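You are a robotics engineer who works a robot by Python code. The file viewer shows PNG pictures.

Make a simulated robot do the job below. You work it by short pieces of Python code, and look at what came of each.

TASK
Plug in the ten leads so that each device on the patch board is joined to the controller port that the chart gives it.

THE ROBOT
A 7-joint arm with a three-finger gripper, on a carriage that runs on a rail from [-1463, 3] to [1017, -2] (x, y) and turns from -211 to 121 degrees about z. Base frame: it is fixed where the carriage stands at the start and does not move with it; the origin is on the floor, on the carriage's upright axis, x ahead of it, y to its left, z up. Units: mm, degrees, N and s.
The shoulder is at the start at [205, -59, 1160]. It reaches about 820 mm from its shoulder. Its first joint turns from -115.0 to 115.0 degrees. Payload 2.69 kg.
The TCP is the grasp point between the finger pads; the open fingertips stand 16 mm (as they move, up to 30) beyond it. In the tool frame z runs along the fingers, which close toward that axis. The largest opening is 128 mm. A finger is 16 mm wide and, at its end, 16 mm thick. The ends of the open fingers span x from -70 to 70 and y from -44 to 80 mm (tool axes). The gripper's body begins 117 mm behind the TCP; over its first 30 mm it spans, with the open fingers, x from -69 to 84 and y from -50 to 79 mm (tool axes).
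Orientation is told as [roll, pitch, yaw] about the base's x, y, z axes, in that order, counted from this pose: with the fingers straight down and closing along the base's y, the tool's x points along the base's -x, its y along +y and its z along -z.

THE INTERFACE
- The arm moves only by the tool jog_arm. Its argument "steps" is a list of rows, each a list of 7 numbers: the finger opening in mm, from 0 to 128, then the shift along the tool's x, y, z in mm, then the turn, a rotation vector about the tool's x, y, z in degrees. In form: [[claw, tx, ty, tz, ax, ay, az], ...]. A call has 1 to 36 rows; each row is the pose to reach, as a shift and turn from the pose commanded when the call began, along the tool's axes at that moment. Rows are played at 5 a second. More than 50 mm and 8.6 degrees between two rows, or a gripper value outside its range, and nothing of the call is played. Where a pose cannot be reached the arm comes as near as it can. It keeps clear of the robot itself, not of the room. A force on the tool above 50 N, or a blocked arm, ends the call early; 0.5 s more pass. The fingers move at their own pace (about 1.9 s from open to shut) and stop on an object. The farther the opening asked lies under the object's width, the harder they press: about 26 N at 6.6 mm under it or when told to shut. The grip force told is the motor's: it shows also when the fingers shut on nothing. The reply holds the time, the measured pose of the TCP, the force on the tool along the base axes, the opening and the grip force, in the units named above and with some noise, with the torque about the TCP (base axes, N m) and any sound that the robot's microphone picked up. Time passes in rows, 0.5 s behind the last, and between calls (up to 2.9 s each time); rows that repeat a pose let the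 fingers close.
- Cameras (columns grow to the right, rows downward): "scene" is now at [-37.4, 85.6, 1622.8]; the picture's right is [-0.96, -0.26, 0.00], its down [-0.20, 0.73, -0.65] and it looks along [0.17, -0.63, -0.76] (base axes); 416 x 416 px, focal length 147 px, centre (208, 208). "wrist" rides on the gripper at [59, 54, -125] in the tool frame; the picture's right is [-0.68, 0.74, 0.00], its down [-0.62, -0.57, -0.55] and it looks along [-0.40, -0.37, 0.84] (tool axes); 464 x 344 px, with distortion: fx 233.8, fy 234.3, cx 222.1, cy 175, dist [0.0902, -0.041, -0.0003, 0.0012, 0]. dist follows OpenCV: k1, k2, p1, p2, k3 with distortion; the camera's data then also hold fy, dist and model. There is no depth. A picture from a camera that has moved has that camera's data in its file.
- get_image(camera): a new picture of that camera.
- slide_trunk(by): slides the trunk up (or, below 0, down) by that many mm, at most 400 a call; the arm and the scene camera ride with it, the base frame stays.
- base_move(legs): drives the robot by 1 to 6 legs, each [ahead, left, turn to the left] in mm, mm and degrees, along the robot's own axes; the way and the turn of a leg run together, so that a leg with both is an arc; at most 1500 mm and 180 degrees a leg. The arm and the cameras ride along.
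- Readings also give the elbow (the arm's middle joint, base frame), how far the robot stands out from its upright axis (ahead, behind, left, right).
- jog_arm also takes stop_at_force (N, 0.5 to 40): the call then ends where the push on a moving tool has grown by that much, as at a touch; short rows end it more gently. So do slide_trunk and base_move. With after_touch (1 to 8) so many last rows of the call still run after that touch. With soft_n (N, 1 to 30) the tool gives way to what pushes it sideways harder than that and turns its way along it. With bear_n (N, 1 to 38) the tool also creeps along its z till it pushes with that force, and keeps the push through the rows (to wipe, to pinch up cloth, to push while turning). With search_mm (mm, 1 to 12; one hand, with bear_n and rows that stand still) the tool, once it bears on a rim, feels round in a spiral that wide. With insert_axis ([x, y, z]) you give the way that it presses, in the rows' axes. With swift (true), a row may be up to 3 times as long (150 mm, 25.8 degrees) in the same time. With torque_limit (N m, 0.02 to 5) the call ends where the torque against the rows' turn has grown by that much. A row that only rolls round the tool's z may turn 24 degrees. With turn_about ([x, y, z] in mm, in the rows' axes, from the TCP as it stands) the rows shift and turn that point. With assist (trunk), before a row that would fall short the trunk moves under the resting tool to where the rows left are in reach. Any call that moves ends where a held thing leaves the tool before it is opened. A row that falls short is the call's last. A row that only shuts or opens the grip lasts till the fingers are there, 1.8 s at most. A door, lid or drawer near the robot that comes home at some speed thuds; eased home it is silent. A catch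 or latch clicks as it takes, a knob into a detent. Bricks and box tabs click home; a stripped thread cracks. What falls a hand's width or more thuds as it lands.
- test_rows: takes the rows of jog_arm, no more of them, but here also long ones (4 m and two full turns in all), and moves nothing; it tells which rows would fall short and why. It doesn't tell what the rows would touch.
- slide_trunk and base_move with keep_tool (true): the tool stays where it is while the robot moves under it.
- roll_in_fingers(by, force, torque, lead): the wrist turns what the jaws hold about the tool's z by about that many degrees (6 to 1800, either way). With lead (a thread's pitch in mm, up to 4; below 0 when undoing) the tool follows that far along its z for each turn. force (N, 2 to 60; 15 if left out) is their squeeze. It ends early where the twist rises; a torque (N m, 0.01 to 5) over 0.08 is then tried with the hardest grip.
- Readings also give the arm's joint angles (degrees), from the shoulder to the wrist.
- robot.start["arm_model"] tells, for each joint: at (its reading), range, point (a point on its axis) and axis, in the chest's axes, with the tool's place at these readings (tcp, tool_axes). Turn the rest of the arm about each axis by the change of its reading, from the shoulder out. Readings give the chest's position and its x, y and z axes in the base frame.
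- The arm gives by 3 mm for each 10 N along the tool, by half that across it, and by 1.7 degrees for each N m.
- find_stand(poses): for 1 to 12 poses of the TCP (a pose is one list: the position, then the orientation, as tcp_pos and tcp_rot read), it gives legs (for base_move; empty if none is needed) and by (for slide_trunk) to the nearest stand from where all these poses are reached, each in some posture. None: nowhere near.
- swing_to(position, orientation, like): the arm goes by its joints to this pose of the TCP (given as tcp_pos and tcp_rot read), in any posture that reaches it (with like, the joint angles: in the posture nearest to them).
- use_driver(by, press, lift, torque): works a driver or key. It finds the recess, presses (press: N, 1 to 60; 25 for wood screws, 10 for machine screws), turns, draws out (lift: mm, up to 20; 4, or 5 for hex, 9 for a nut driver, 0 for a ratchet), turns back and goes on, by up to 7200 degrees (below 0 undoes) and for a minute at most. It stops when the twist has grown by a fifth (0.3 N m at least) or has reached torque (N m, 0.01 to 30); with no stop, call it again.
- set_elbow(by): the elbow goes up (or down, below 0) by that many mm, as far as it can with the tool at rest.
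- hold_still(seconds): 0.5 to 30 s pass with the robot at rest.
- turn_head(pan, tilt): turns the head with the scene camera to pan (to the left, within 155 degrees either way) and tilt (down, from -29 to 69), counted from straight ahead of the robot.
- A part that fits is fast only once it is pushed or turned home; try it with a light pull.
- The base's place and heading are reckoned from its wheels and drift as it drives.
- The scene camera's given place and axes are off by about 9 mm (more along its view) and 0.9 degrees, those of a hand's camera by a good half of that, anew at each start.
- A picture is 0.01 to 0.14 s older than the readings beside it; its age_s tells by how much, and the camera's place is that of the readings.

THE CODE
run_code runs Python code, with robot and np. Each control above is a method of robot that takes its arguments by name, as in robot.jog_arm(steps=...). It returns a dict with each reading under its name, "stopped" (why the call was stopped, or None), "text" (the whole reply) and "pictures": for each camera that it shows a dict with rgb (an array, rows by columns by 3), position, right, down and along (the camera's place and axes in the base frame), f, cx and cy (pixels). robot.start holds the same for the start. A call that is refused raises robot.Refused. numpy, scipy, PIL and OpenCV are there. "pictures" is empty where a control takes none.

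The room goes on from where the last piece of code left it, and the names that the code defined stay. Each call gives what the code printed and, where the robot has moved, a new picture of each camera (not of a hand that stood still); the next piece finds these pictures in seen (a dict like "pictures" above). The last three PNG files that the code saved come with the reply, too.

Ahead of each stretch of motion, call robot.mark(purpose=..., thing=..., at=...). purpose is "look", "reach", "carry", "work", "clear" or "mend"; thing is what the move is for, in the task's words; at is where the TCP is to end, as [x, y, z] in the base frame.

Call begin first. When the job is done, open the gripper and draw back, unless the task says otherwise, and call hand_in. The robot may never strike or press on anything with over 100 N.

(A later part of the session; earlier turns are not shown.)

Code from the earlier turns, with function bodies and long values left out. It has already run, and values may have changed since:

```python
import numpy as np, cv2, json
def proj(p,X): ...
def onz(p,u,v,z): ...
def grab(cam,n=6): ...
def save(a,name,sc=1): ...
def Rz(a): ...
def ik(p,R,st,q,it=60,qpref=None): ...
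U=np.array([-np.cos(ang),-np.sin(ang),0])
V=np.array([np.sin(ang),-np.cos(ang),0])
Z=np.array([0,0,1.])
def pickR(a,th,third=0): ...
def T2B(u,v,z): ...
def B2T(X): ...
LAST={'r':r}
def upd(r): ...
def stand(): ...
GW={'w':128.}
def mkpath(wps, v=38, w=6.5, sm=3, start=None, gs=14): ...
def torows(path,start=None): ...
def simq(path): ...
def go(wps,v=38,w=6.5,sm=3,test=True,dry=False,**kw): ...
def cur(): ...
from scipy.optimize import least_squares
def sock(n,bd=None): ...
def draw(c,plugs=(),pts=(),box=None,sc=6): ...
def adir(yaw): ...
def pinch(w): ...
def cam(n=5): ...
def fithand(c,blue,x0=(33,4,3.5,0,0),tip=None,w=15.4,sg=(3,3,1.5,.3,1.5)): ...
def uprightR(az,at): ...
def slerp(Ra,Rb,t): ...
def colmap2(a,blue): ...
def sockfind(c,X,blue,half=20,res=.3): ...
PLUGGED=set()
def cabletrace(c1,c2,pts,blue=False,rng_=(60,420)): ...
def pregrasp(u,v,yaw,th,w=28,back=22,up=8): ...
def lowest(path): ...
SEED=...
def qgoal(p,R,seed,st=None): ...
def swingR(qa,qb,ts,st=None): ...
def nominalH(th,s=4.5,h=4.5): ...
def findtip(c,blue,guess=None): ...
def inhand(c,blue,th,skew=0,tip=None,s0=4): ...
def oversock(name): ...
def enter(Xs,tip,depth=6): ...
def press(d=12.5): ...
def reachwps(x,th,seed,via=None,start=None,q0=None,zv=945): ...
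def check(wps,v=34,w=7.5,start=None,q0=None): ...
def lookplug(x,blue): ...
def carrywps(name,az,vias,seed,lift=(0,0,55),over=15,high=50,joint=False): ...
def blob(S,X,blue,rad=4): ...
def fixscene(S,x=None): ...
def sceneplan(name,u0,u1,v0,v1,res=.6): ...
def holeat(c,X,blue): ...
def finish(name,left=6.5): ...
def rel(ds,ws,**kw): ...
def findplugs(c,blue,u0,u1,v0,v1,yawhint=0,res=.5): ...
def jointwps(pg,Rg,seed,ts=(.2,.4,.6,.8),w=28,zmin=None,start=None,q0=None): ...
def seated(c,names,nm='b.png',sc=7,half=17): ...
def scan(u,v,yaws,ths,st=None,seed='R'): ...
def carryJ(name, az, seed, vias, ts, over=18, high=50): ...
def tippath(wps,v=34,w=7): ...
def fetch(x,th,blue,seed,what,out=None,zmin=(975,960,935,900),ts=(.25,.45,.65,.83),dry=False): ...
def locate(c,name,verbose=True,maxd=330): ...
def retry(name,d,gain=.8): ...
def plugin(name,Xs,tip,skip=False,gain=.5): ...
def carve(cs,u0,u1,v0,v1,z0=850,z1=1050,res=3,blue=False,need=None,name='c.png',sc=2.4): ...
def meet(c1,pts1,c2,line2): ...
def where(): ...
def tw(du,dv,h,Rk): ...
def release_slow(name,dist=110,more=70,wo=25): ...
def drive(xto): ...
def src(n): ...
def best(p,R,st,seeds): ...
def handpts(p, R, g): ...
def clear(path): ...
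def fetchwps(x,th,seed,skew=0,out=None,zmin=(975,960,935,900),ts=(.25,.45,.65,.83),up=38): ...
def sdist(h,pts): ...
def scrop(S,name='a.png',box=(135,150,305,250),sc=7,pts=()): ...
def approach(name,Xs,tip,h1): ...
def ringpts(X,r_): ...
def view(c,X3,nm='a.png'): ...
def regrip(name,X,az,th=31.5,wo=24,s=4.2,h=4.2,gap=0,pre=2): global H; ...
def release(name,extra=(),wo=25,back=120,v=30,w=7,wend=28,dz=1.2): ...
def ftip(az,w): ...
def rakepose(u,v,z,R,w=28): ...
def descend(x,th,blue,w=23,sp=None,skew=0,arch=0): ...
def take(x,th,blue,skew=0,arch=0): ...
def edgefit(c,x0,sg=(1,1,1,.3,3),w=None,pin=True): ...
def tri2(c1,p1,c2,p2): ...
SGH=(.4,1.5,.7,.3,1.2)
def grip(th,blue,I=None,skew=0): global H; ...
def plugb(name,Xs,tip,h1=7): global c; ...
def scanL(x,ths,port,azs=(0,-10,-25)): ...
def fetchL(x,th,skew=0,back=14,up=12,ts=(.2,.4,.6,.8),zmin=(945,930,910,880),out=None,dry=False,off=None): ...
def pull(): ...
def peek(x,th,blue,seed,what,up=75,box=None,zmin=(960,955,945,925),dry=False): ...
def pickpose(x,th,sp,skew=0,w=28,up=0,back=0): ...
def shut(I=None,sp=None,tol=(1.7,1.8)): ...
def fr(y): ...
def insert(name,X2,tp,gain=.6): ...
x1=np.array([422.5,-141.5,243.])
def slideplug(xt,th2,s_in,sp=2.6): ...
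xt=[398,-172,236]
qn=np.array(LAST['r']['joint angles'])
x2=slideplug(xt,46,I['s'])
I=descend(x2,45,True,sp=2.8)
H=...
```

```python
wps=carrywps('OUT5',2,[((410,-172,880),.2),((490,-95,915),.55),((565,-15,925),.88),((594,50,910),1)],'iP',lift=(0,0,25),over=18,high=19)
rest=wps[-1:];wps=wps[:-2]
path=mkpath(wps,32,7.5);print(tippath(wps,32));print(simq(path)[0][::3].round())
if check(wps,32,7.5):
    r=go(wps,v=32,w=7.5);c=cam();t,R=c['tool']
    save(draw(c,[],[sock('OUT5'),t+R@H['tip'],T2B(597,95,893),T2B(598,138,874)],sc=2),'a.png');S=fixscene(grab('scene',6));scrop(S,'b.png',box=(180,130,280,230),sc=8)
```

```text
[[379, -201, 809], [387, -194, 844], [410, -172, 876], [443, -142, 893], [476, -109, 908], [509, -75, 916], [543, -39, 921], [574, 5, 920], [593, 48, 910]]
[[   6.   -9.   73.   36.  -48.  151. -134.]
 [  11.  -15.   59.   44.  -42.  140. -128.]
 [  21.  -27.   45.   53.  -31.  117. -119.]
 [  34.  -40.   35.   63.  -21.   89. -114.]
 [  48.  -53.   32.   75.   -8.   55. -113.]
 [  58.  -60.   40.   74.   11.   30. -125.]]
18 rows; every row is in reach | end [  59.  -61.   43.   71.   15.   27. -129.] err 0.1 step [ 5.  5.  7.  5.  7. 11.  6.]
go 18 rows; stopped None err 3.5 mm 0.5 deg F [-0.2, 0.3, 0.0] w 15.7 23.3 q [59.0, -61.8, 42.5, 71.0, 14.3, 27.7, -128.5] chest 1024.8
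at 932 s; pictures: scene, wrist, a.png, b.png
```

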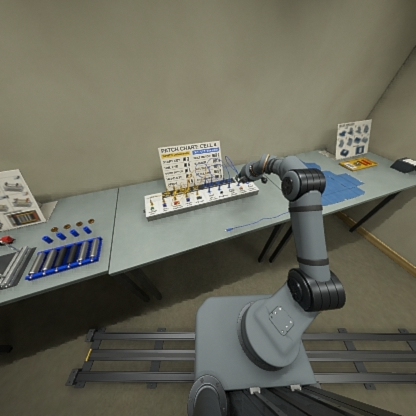

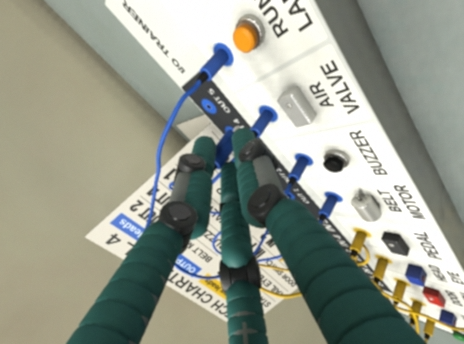

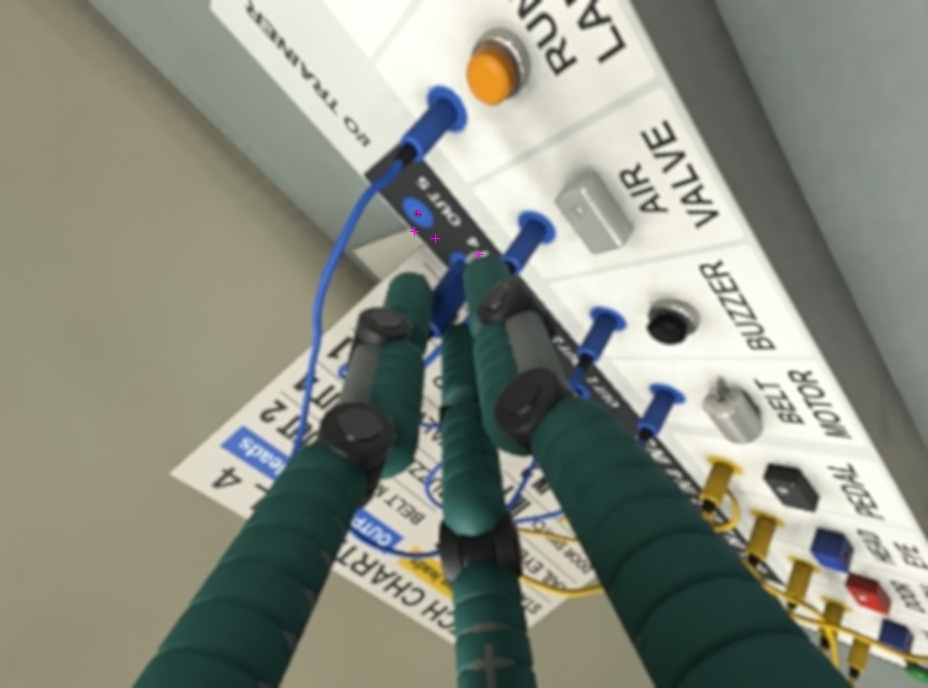

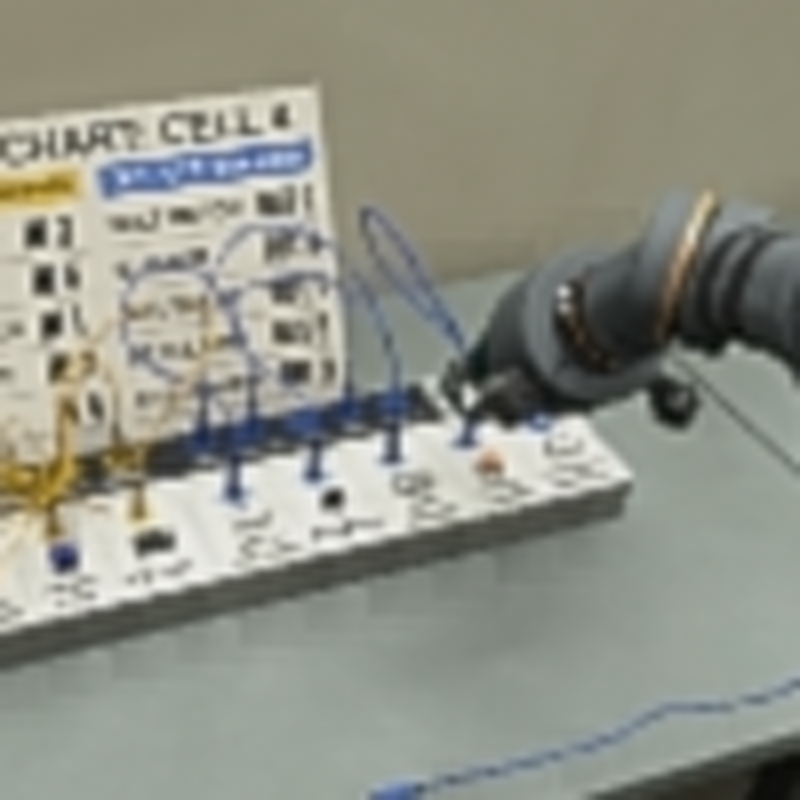

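```python
Ri=rest[0][1]
wps=[(T2B(597,95,890)-Ri@H['tip'],Ri,6),(T2B(598,141,873)-Ri@H['tip'],Ri,6),rest[0]]
if check(wps,22):
    r=go(wps,v=22,w=7.5)
    c=cam(10);H=edgefit(c,H['x'],sg=(.7,1,.7,.3,1.2));save(LAST['ef'],'a.png')
    c,Xs,tip=oversock('OUT5')
```

```text
9 rows; every row is in reach | end [  33.  -33.   62.   41.    9.   40. -130.] err 0.1 step [5. 6. 4. 6. 1. 3. 1.]
go 9 rows; stopped None err 2.7 mm 0.3 deg F [0.0, 0.1, 0.5] w 15.7 23.9 q [32.9, -32.4, 62.7, 40.8, 9.3, 39.4, -130.0] chest 1024.8
edgefit 41 0 [45.01  3.23  4.36  0.11 -2.86] [-0.22  0.  ] rms 0.14 [-1.61 13.34 48.96] [239.37 127.43]
sockets ['OUT3'] shift [-2.1  1.3  0.6]
hole [595.89 165.07 848.43] False tip [599.15 164.74 866.62] axis [ 0.02  0.   -1.  ]
at 938 s; pictures: scene, wrist, a.png, b.png
```

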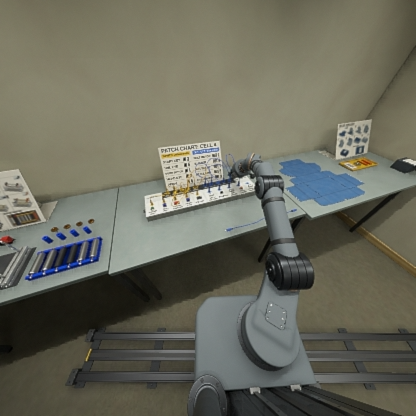

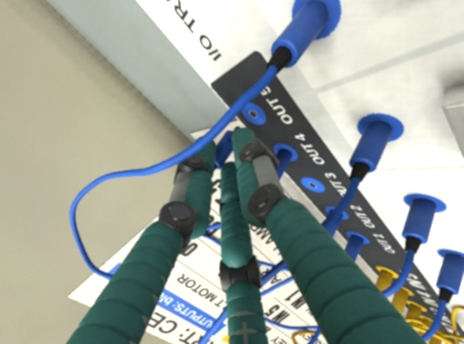

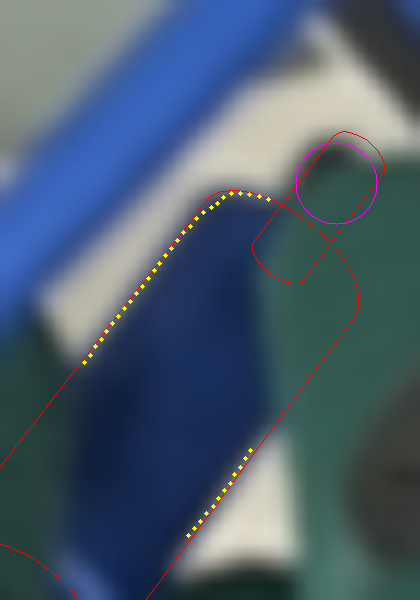

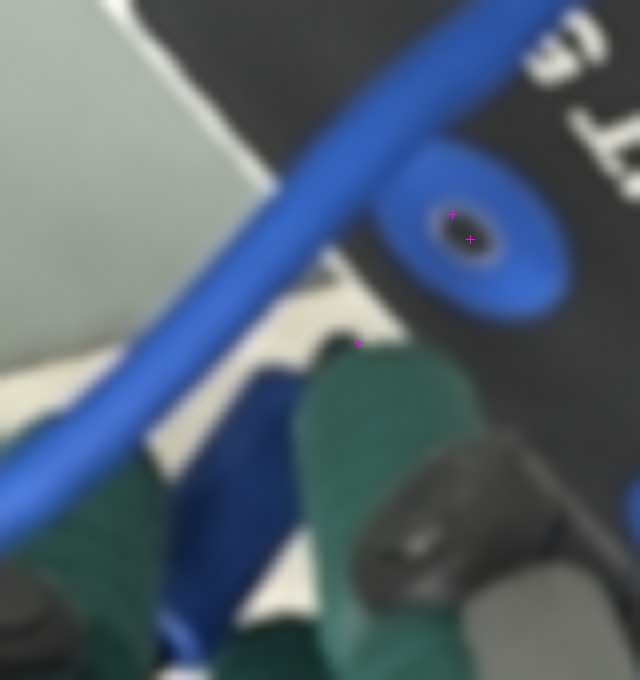

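```python
Xh=onz(c,252.8,113.75,848.3);X3,dark=holeat(c,Xh,True);print(B2T(Xh),B2T(X3),dark)
Xs=(Xh+X3)/2
c,X2,tp,ok=approach('OUT5',Xs,tip,7)
X3,dark=holeat(c,Xs,True);print('dot',B2T(X3),dark,'tip',B2T(tp))
save(draw(c,[],[X3,tp,tp*[1,1,0]+Xs[2]*Z],box=(215,95,270,150),sc=11),'b.png')
```

```text
[596.53 165.14 848.3 ] [596.48 165.33 848.3 ] 0.6729367
 rel 4 None F [-0.1, 0.1, 0.1] w 15.7 23.8 
sockets ['OUT3'] shift [ 0.3  0.2 -0. ]
off [ 0.2 -1.4 -5.2] False vs first [-1.6 -0.  -4.7]
dot [598.52 163.02 848.3 ] 0.5606563 tip [598.15 165.28 852.98]
at 943 s; pictures: scene, wrist, b.png
```

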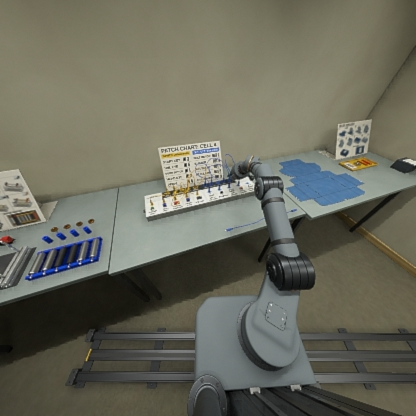

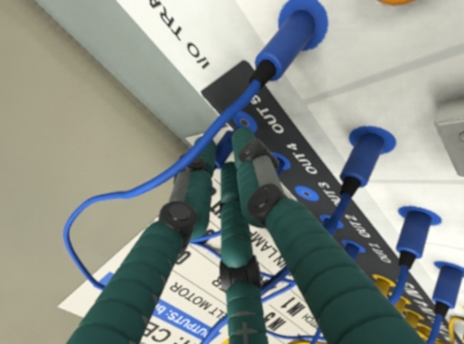

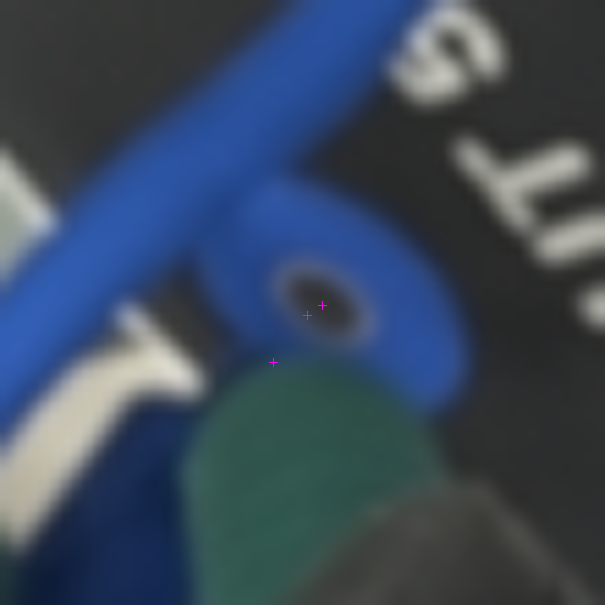

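```python
c=cam(12);t,R=c['tool'];tp=t+R@H['tip']
obs=[]
for n in ('OUT5','OUT3'):
    Xd,dk=holeat(c,sock(n)+(X3-sock('OUT5'))*[1,1,0]*(n=='OUT5'),True);obs.append((n,proj(c,Xd)[0]));print(n,B2T(Xd),dk,B2T(sock(n)))
o_=least_squares(lambda x:np.concatenate([(proj(c,sock(n)+x)[0]-uv)/.2 for n,uv in obs]+[x/5]),np.zeros(3));print(o_.fun,B2T(sock('OUT5')+o_.x),B2T(tp),LAST['r']['tcp_pos'],t)
X2=sock('OUT5')+o_.x
g=dict(c,rgb=255*(np.clip(c['rgb'],0,255)/255)**.7)
save(draw(g,[(sock(n)+o_.x+28*Z,-Z) for n in ('D9','D8','D7','OUT4')],[X2,tp],box=(200,0,464,230),sc=4),'a.png')
```

```text
OUT5 [598.19 163.76 847.78] 0.6217828 [598.04 163.76 847.78]
OUT3 [506.36 164.64 847.78] 0.5129795 [506.04 164.56 847.78]
[-0.1   0.08  0.12 -0.09  0.02 -0.07 -0.04] [598.06 164.11 847.56] [598.16 165.19 852.96] [182.0, -890.4, 897.4] [ 182.81 -891.54  896.98]
at 946 s; pictures: a.png
```

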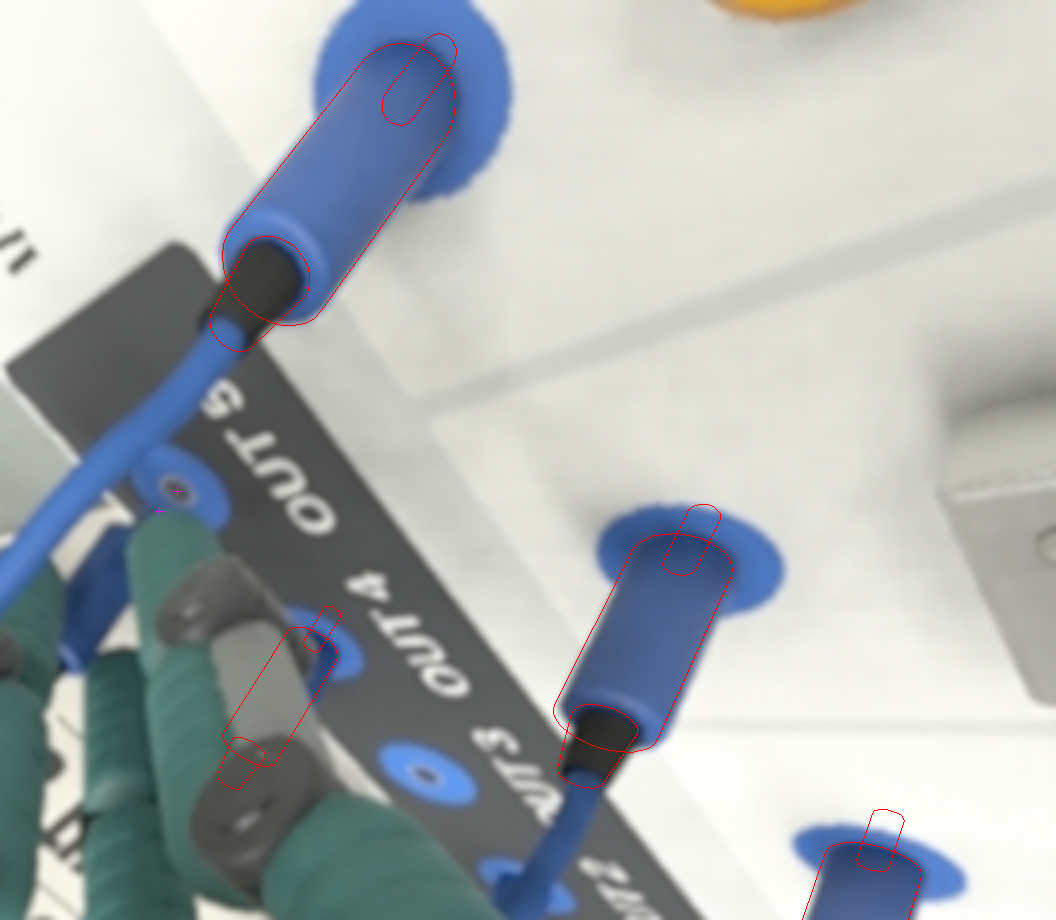

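```python
print(insert('OUT5',X2,tp,gain=1.0))
```

```text
rel 6 None F [0.5, -0.2, 3.3] w 15.7 23.4 
depth 4.5 moved [-2.4 -2.  -9.9]
 rel 6 None F [1.7, 1.3, 10.1] w 15.7 23.7 
NO SNAP
tip [596.9  162.72 841.63] third [597.78 141.32 859.05] T [-190. -110.   70.] plug [-201. -147.   53.] finger [ -2. -64.   9.]
False
at 952 s; pictures: scene, wrist, a.png
```

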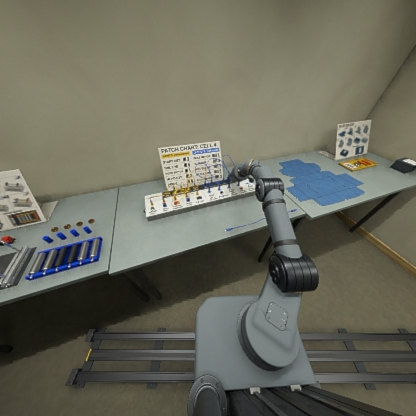

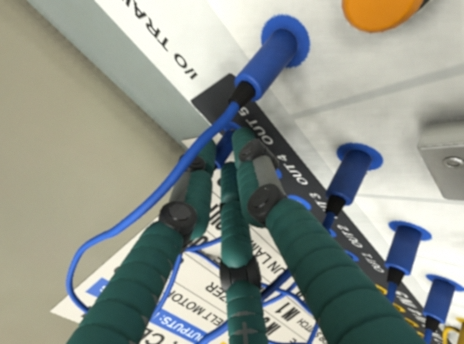

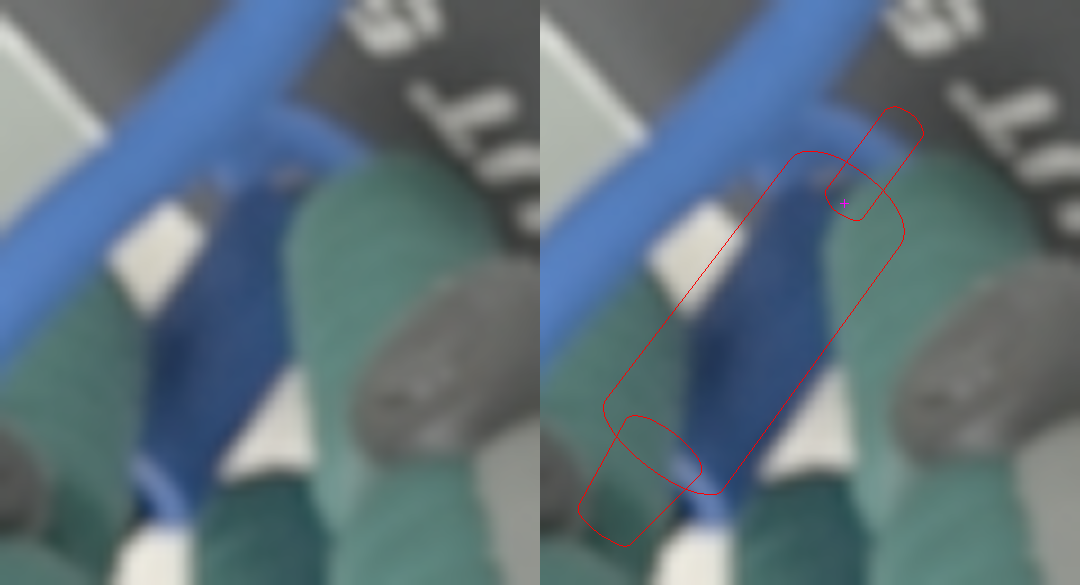

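```python
d=1.5*U+1.3*V
r=rel([d*.6-Z*1,d-Z*2.5,d-Z*4,d-Z*5,d-Z*5],6,stop_at_force=10)
c=cam(5);where();view(c,X2)
if 'snap' in str(r.get('heard')):
    r=pull();ok=min(r['force'][2],r['mean force'][2])<-1.2 and not r.get('heard');print('holds',ok)
    if ok: PLUGGED.add('OUT5')
```

```text
rel 5 None F [2.2, 4.8, 13.5] w 15.7 22.9 snap
tip [597.11 164.11 839.7 ] third [598.08 142.69 857.1 ] T [-100. -130.   70.] plug [-159. -197.   96.] finger [102. -85.  14.]
 rel 4 None F [2.1, 3.6, -1.2] w 15.7 24.1 
  pull mean [1.87, 2.83, -0.09]
holds False
at 957 s; pictures: scene, wrist, a.png
```

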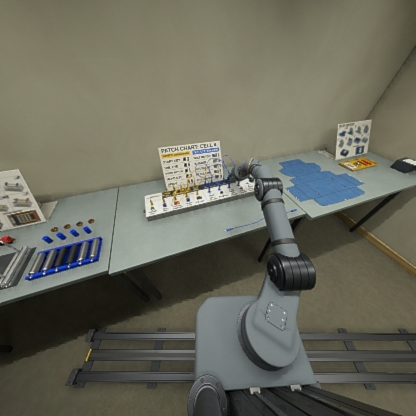

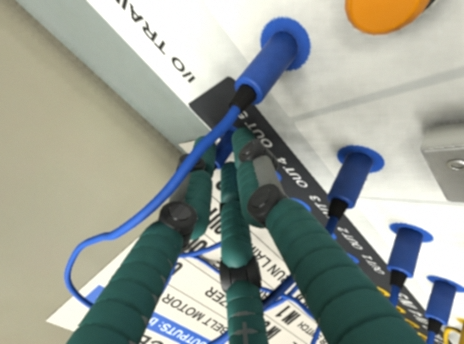

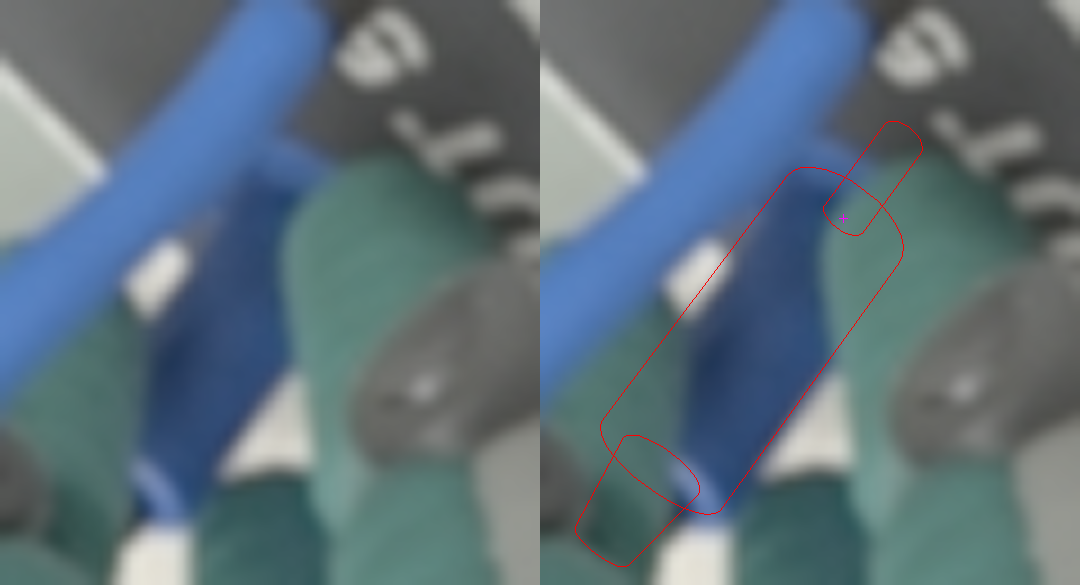

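```python
d=np.array([.5,.9,0]);r=rel([Z*1.5+d*.6,Z*2.6+d,Z*2.6+d,Z*2.6+d],6);print(r['mean force']);c=cam(5);where()
if r['mean force'][2]<-1.5 and not r.get('heard'): PLUGGED.add('OUT5');print('holds')
```

```text
rel 4 None F [2.6, 0.4, -4.8] w 15.7 23.2 
[2.3, 0.04, -4.43]
tip [596.02 162.46 838.94] third [596.98 141.43 856.8 ] T [140. -80.  50.] plug [128. -53.  65.] finger [ 33. -86.  11.]
holds
at 961 s; pictures: scene, wrist
```

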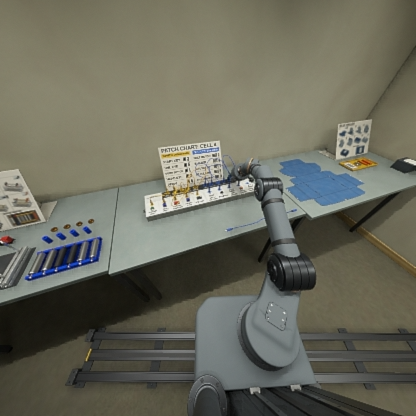

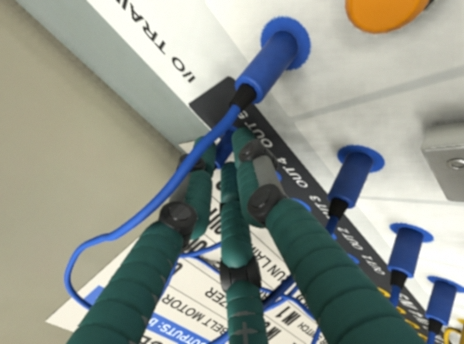

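```python
p,R=cur();print(robot.test_rows(steps=torows([(p-80*R[:,2],R,26),(p-160*R[:,2],R,28)],(p,R)))['text'])
print(release_slow('OUT5',dist=65,more=90))
c=cam();cB=c;save(c['rgb'],'a.png',2);S=fixscene(grab('scene',8));SB=S;scrop(S,'b.png',box=(180,130,280,230),sc=8)
```

```text
every row is in reach
 rel 2 None F [1.1, 0.1, 0.8] w 24.8 0.1 
 rel 13 None F [0.0, -0.2, -0.1] w 24.8 0.1 
go 7 rows; stopped None err 0.7 mm 0.4 deg F [0.5, -0.3, -0.2] w 27.3 0.1 q [55.5, -57.3, 38.9, 68.4, 10.1, 34.1, -127.1] chest 1026.6
True
at 971 s; pictures: scene, wrist, a.png, b.png
```

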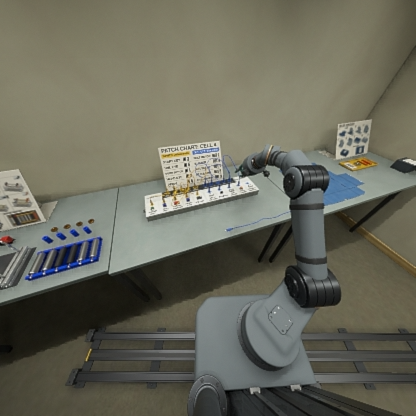

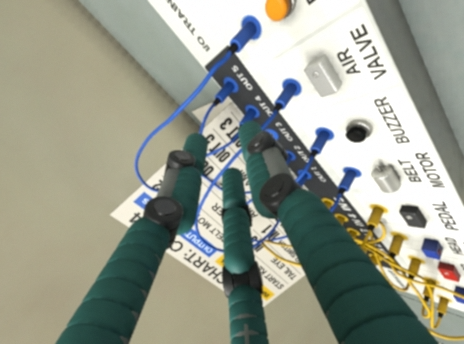

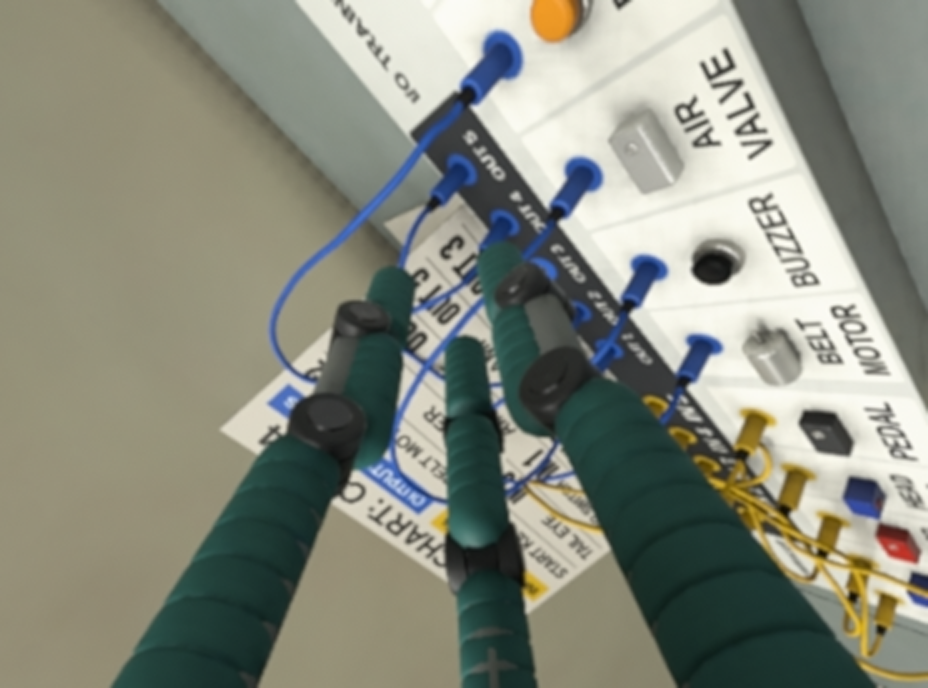

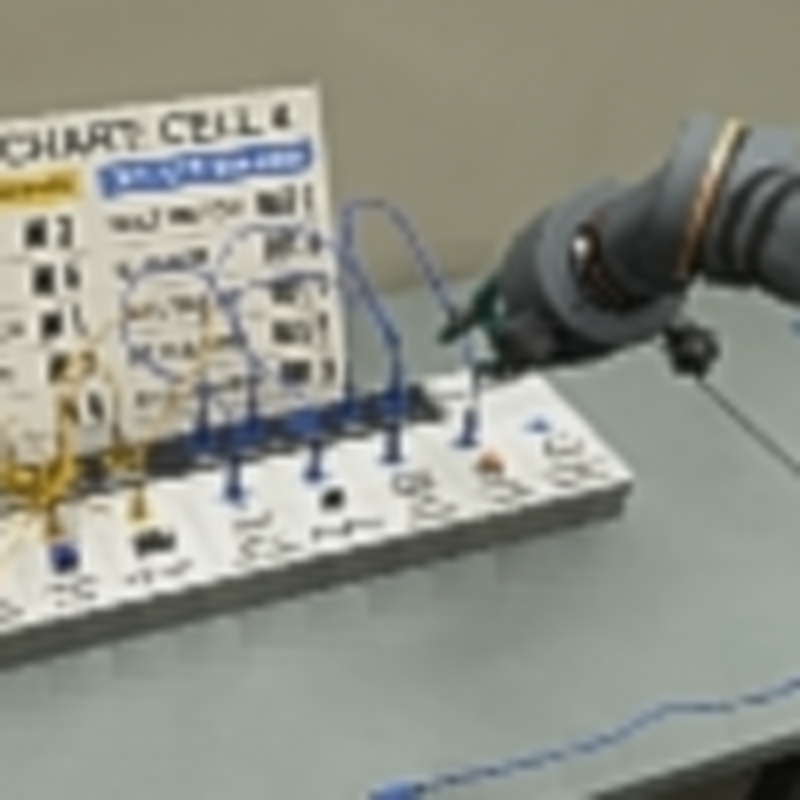

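```python
seated(c,['OUT5','D9','D8','D7'],'c.png')
x1=[853,-216,0];SEED['R']=[50,-50,52,92,-100,62,-150]
wps=fetchwps(x1,36,'R',skew=0,up=25,out=-50*V+10*U,zmin=(940,920,900,872))
path=mkpath(wps,34,7.5);print(lowest(path)[::2]);print(simq(path)[0][::3].round())
robot.mark(purpose='reach',thing='blue lead, right plug',at=list(pregrasp(*x1,36,back=0,up=0)[0]))
if check(wps):
    r=go(wps,v=34,w=7.5)
    x2,e=lookplug(x1,True)
    if not r['stopped'] and e<.14 and x2[2]>-8: print(take(x2,36,True))
```

```text
[[594, 28, 965], [603, -13, 963], [625, -53, 948], [648, -86, 933], [644, -101, 924], [674, -140, 912], [708, -174, 901], [742, -203, 889], [777, -223, 873], [809, -232, 864], [835, -235, 845], [839, -197, 830]]
[[  56.  -57.   39.   69.   10.   34. -127.]
 [  64.  -64.   33.   78.    9.   34. -133.]
 [  60.  -59.   32.   79.  -10.   46. -140.]
 [  57.  -56.   31.   80.  -27.   56. -150.]
 [  56.  -54.   32.   83.  -44.   60. -158.]
 [  57.  -56.   36.   89.  -62.   60. -160.]
 [  58.  -58.   42.   93.  -82.   61. -158.]
 [  61.  -59.   51.   92.  -95.   61. -153.]]
23 rows; every row is in reach | end [  61.  -59.   51.   92.  -95.   61. -153.] err 0.0 step [4. 4. 3. 4. 7. 4. 4.]
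go 23 rows; stopped None err 3.2 mm 0.6 deg F [0.3, -0.5, -0.1] w 27.3 0.1 q [60.0, -58.7, 50.5, 92.4, -95.0, 60.6, -153.8] chest 1026.1
plug [ 851.68 -215.2    -0.04] 0.07 pinch [ 841.47 -218.34  829.23]
touch: stopped in row 9: F [0.5, 0.0, 0.3] {'s': 4.73, 'lat': 0.13, 'dyaw': -1.36, 'z': 810.81, 'e': 0.09} [60.0, -56.9, 54.2, 89.7, -96.5, 58.6, -151.6]
 rel 3 None F [0.1, 0.7, 3.3] w 15.5 22.9 
edgefit 34 7 [35.89  4.86  3.82 -0.44 -1.18] [0.04 0.36] rms 0.22 [-1.12  8.28 50.37] [234.01 130.5 ]
True
at 985 s; pictures: scene, wrist, c.png, b.png, a.png
```

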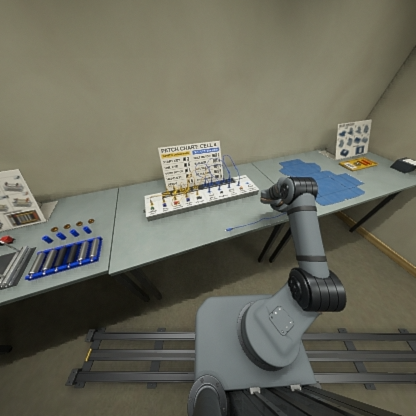

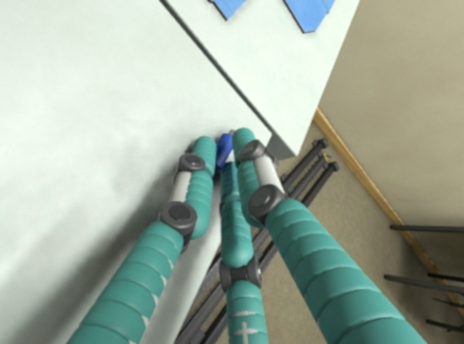

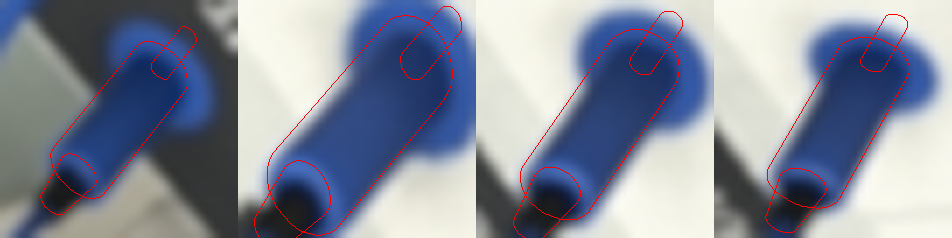

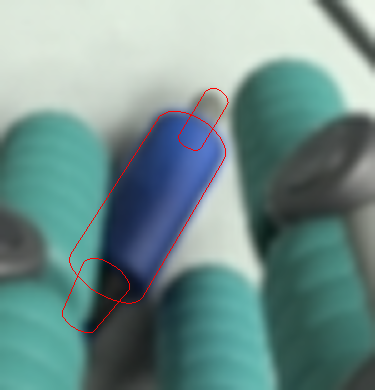

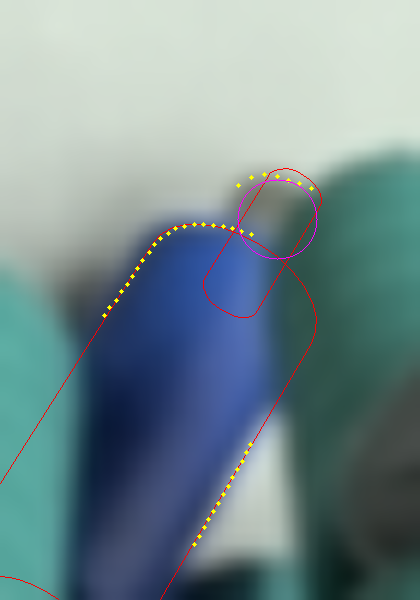

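```python
SEED['iD']=[25,-25,62,40,-30,55,-75]
wps=carryJ('D10',-48,'iD',[(878,-213,850),(828,-183,890),(775,-125,910),(740,-60,915),(716,15,908)],[.03,.2,.42,.64,.86],high=40)
path=mkpath(wps,34,7.5);print(clear(path)[::2]);print(simq(path)[0][::3].round())
if check(wps,34,7.5):
    r=go(wps,v=34,w=7.5)
    c=cam(10);H=edgefit(c,H['x'],sg=(.7,1,.7,.3,1.2));save(LAST['ef'],'a.png')
    c,Xs,tip=oversock('D10');S=sceneplan('c.png',300,800,-280,60,res=.6)
```

```text
[(13, None, -131), (52, None, -131), (77, None, -131), (96, None, -113), (107, None, -91), (118, None, -68), (124, None, -46), (131, None, -24), (133, 203, -4), (130, 87, 17), (122, 75, 49), (101, 54, 85), (86, 40, 88)]
[[  60.  -57.   54.   89.  -97.   59. -152.]
 [  57.  -57.   47.   89.  -88.   63. -151.]
 [  53.  -57.   44.   82.  -80.   70. -141.]
 [  49.  -55.   45.   72.  -74.   76. -130.]
 [  44.  -51.   47.   61.  -69.   79. -117.]
 [  40.  -48.   50.   50.  -63.   81. -104.]
 [  36.  -42.   55.   38.  -55.   80.  -91.]
 [  26.  -28.   64.   23.  -46.   78.  -79.]
 [  24.  -26.   69.   19.  -43.   74.  -73.]]
25 rows; every row is in reach | end [ 24. -26.  69.  19. -43.  74. -73.] err 0.1 step [5. 7. 4. 6. 3. 2. 5.]
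go 25 rows; stopped None err 4.1 mm 0.2 deg F [0.0, -0.1, -0.6] w 15.8 23.5 q [23.6, -24.8, 67.4, 21.5, -42.7, 73.3, -72.1] chest 1024.0
edgefit 40 7 [36.13  4.83  4.28 -0.18 -0.9 ] [-0.29  0.22] rms 0.15 [-0.69  7.97 50.61] [233.35 130.27]
sockets ['D10'] shift [0.4 1.5 0.2]
hole [704.79  87.45 848.01] True tip [706.97  87.19 868.79] axis [-0.    0.01 -1.  ]
at 997 s; pictures: scene, wrist, a.png, b.png, c.png
```

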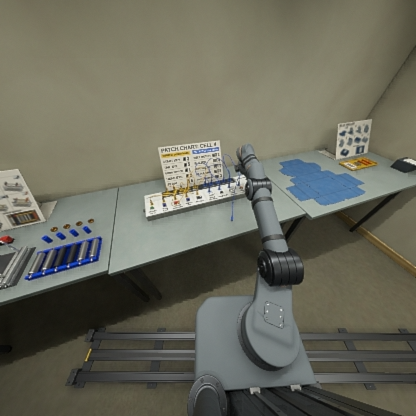

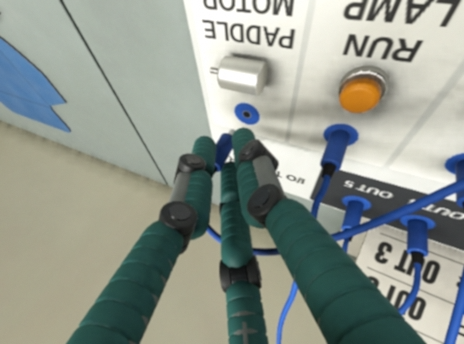

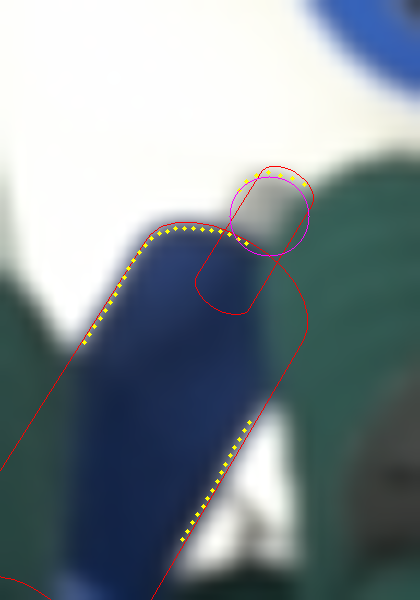

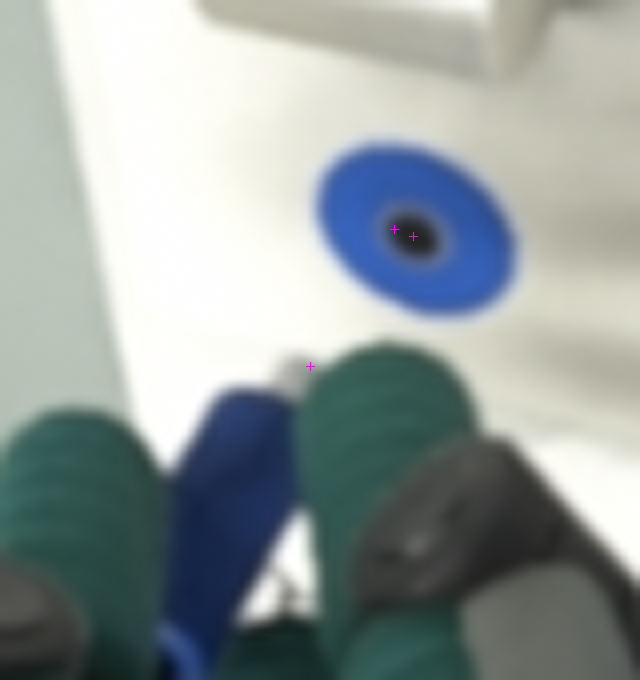

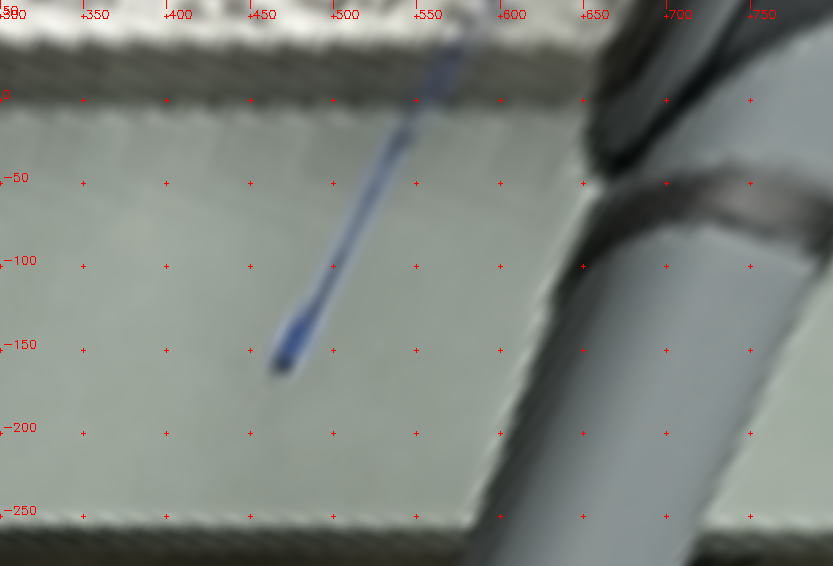

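```python
def pull():
    F=LAST['r']['force'][2];d=max(F,0)/1.5+3.3
    r=rel([Z*d*.55,Z*d,Z*d,Z*d],6)
    if r['mean force'][2]>-1.2 and not r.get('heard'): r=rel([Z*2,Z*2,Z*2],6)
    print('  pull mean',r['mean force']);return r
print(plugb('D10',Xs,tip))
```

```text
rel 4 None F [-0.1, -0.2, -0.6] w 15.8 23.7 
sockets ['D10'] shift [-1.1  2.2  0.3]
off [-0.7 -0.  -6.3] True vs first [ 0.8 -0.8 -6.3]
 rel 6 None F [-0.8, -0.4, 3.1] w 15.8 23.1 
depth 3.2 moved [ 0.8  0.2 -9.4]
 rel 6 None F [-1.6, 2.2, 10.8] w 15.8 23.1 snap
 rel 4 None F [-1.7, -0.6, -2.2] w 15.8 23.4 
  pull mean [-1.56, -1.04, -1.84]
holds
True
at 1006 s; pictures: scene, wrist, b.png
```

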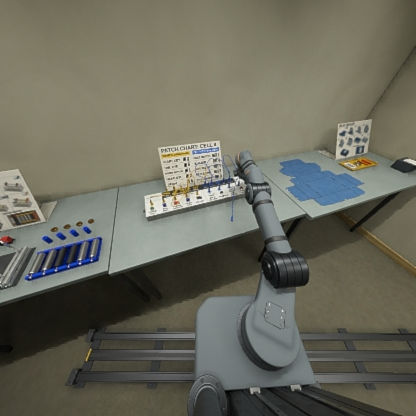

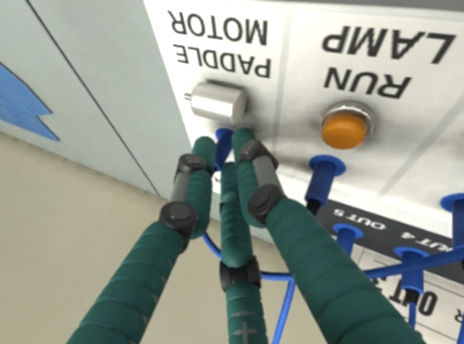

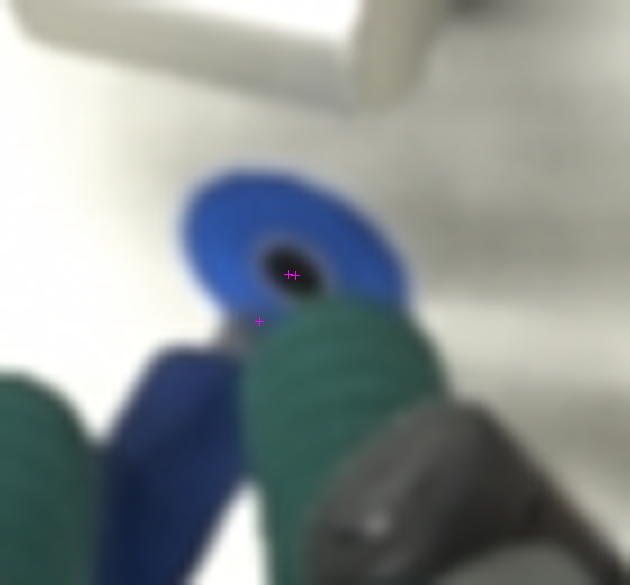

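```python
p,R=cur()
tt=robot.test_rows(steps=torows([(p-60*R[:,2],R,28),(p-120*R[:,2],R,28),(p-150*R[:,2]-30*V,R,28)],(p,R)))['text'];print(tt)
if 'every row' in tt:
    r=release('D10',extra=[(p-150*R[:,2]-30*V,R,28)],back=120,dz=1)
    c=cam();cC=c;save(c['rgb'],'a.png',2);S=sceneplan('b.png',350,750,-280,20,res=.4)
```

```text
every row is in reach
released 11 None [-0.3, -0.3, -0.4] None [55.9, -70.4, 52.6, 31.9, -51.7, 84.9, -65.3]
at 1011 s; pictures: scene, wrist, a.png, b.png
```

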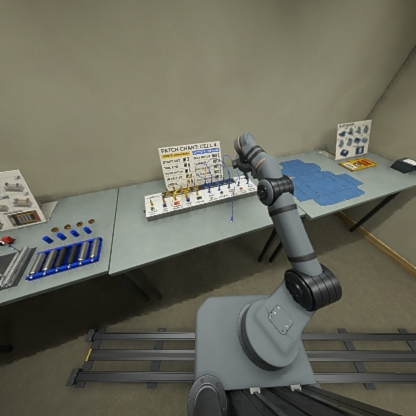

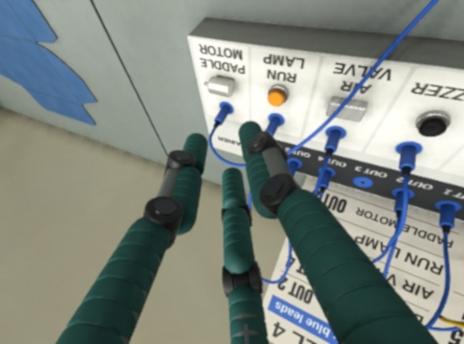

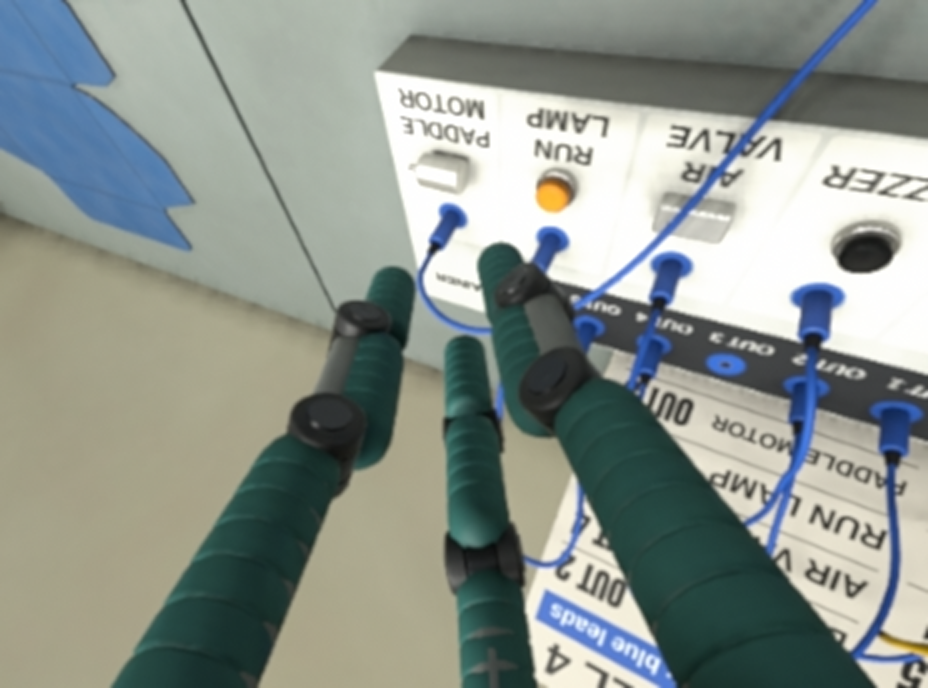

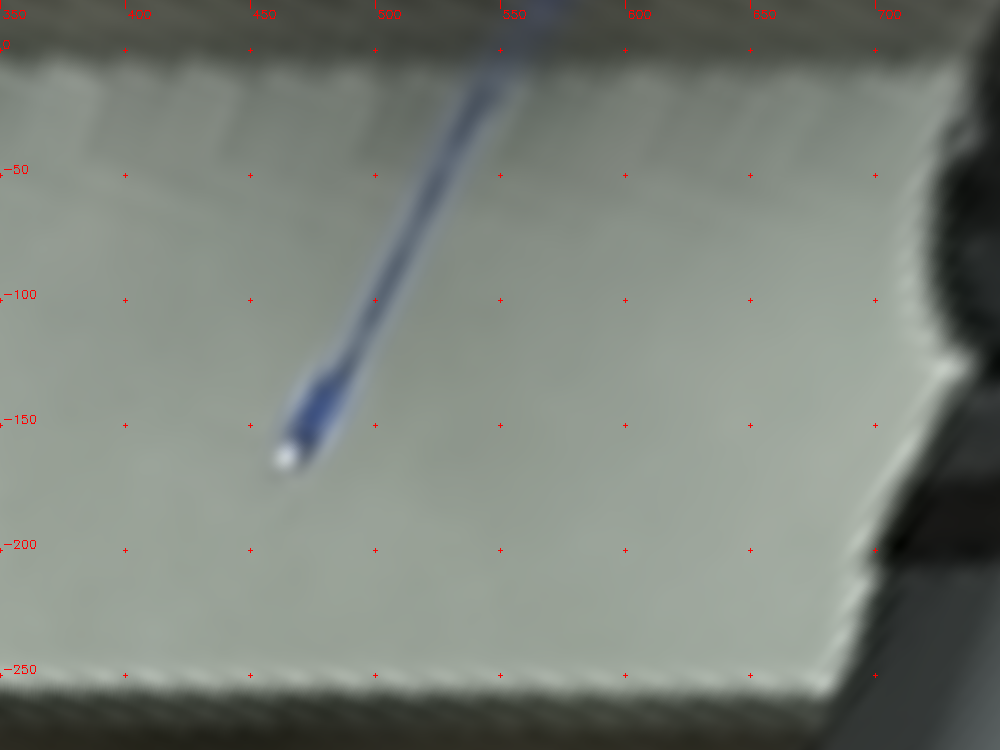

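```python
x1=np.array([481.5,-135,240.]);SEED['L']=[20,-25,70,40,-40,132,-125]
for th in (56,58,60,62):
    pp,Rp=pickpose(x1,th,6,0);q,e=qgoal(pp,Rp,'L');pp2,_=pickpose(x1,th,6,0,up=22,back=4);q2,e2=qgoal(pp2,Rp,q);print(th,q.round(),round(e,1),q2.round(),round(e2,1))
for xt in ([490,-194,238],[505,-205,240],[520,-214,243],[535,-222,246]):
    o=[]
    for th in (44,46,48):
        pp,Rp=pickpose(xt,th,2.6,0);q,e=qgoal(pp,Rp,'L');o.append((th,q[[3,5]].round().tolist(),round(e,1)))
    print(xt,round(np.hypot(704-xt[0],86-xt[1])),o)
print(stand())
fetchL(x1,61,back=6,up=14,zmin=(965,945,915,880),dry=True,off=30*Z-16*V)
```

```text
56 [   4.   -0.   78.   17.  -68.  164. -153.] 2.4 [   9.   -7.   73.   21.  -67.  164. -151.] 7.0
58 [  10.   -9.   72.   29.  -49.  142. -133.] 0.1 [   4.   -1.   73.   20.  -68.  164. -153.] 0.2
60 [  18.  -19.   69.   34.  -42.  134. -125.] 0.2 [  13.  -13.   67.   33.  -48.  141. -131.] 0.1
62 [  24.  -27.   67.   37.  -38.  128. -120.] 0.0 [  20.  -22.   65.   37.  -42.  134. -124.] 0.2
[490, -194, 238] 352 [(44, [31.0, 164.0], np.float64(5.0)), (46, [32.0, 159.0], np.float64(0.2)), (48, [39.0, 145.0], np.float64(0.2))]
[505, -205, 240] 353 [(44, [31.0, 164.0], np.float64(3.1)), (46, [35.0, 154.0], np.float64(0.1)), (48, [41.0, 143.0], np.float64(0.2))]
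[520, -214, 243] 352 [(44, [32.0, 164.0], np.float64(2.5)), (46, [37.0, 152.0], np.float64(0.1)), (48, [42.0, 142.0], np.float64(0.2))]
[535, -222, 246] 351 [(44, [32.0, 164.0], np.float64(2.0)), (46, [37.0, 151.0], np.float64(0.1)), (48, [43.0, 142.0], np.float64(0.2))]
(179.7, -0.7, -87.3, 1027.7)
14 rows; every row is in reach | end [  14.  -14.   67.   35.  -45.  136. -128.] err 0.1 step [6. 8. 4. 3. 2. 7. 8.]
[[614, -17, 972], [609, -43, 958], [592, -82, 942], [568, -81, 918], [526, -113, 886], [477, -136, 860], [497, -146, 830]]
[(170, 142, 15), (156, 123, -7), (141, None, -19), (117, 364, -7), (85, 279, 5), (59, 231, 15), (28, 158, 31)]
[[528, -88, 1165], [535, -83, 1164], [540, -77, 1160], [541, -72, 1140], [538, -70, 1105], [532, -66, 1065], [530, -52, 1029]]
at 1011 s; pictures: scene, wrist
```

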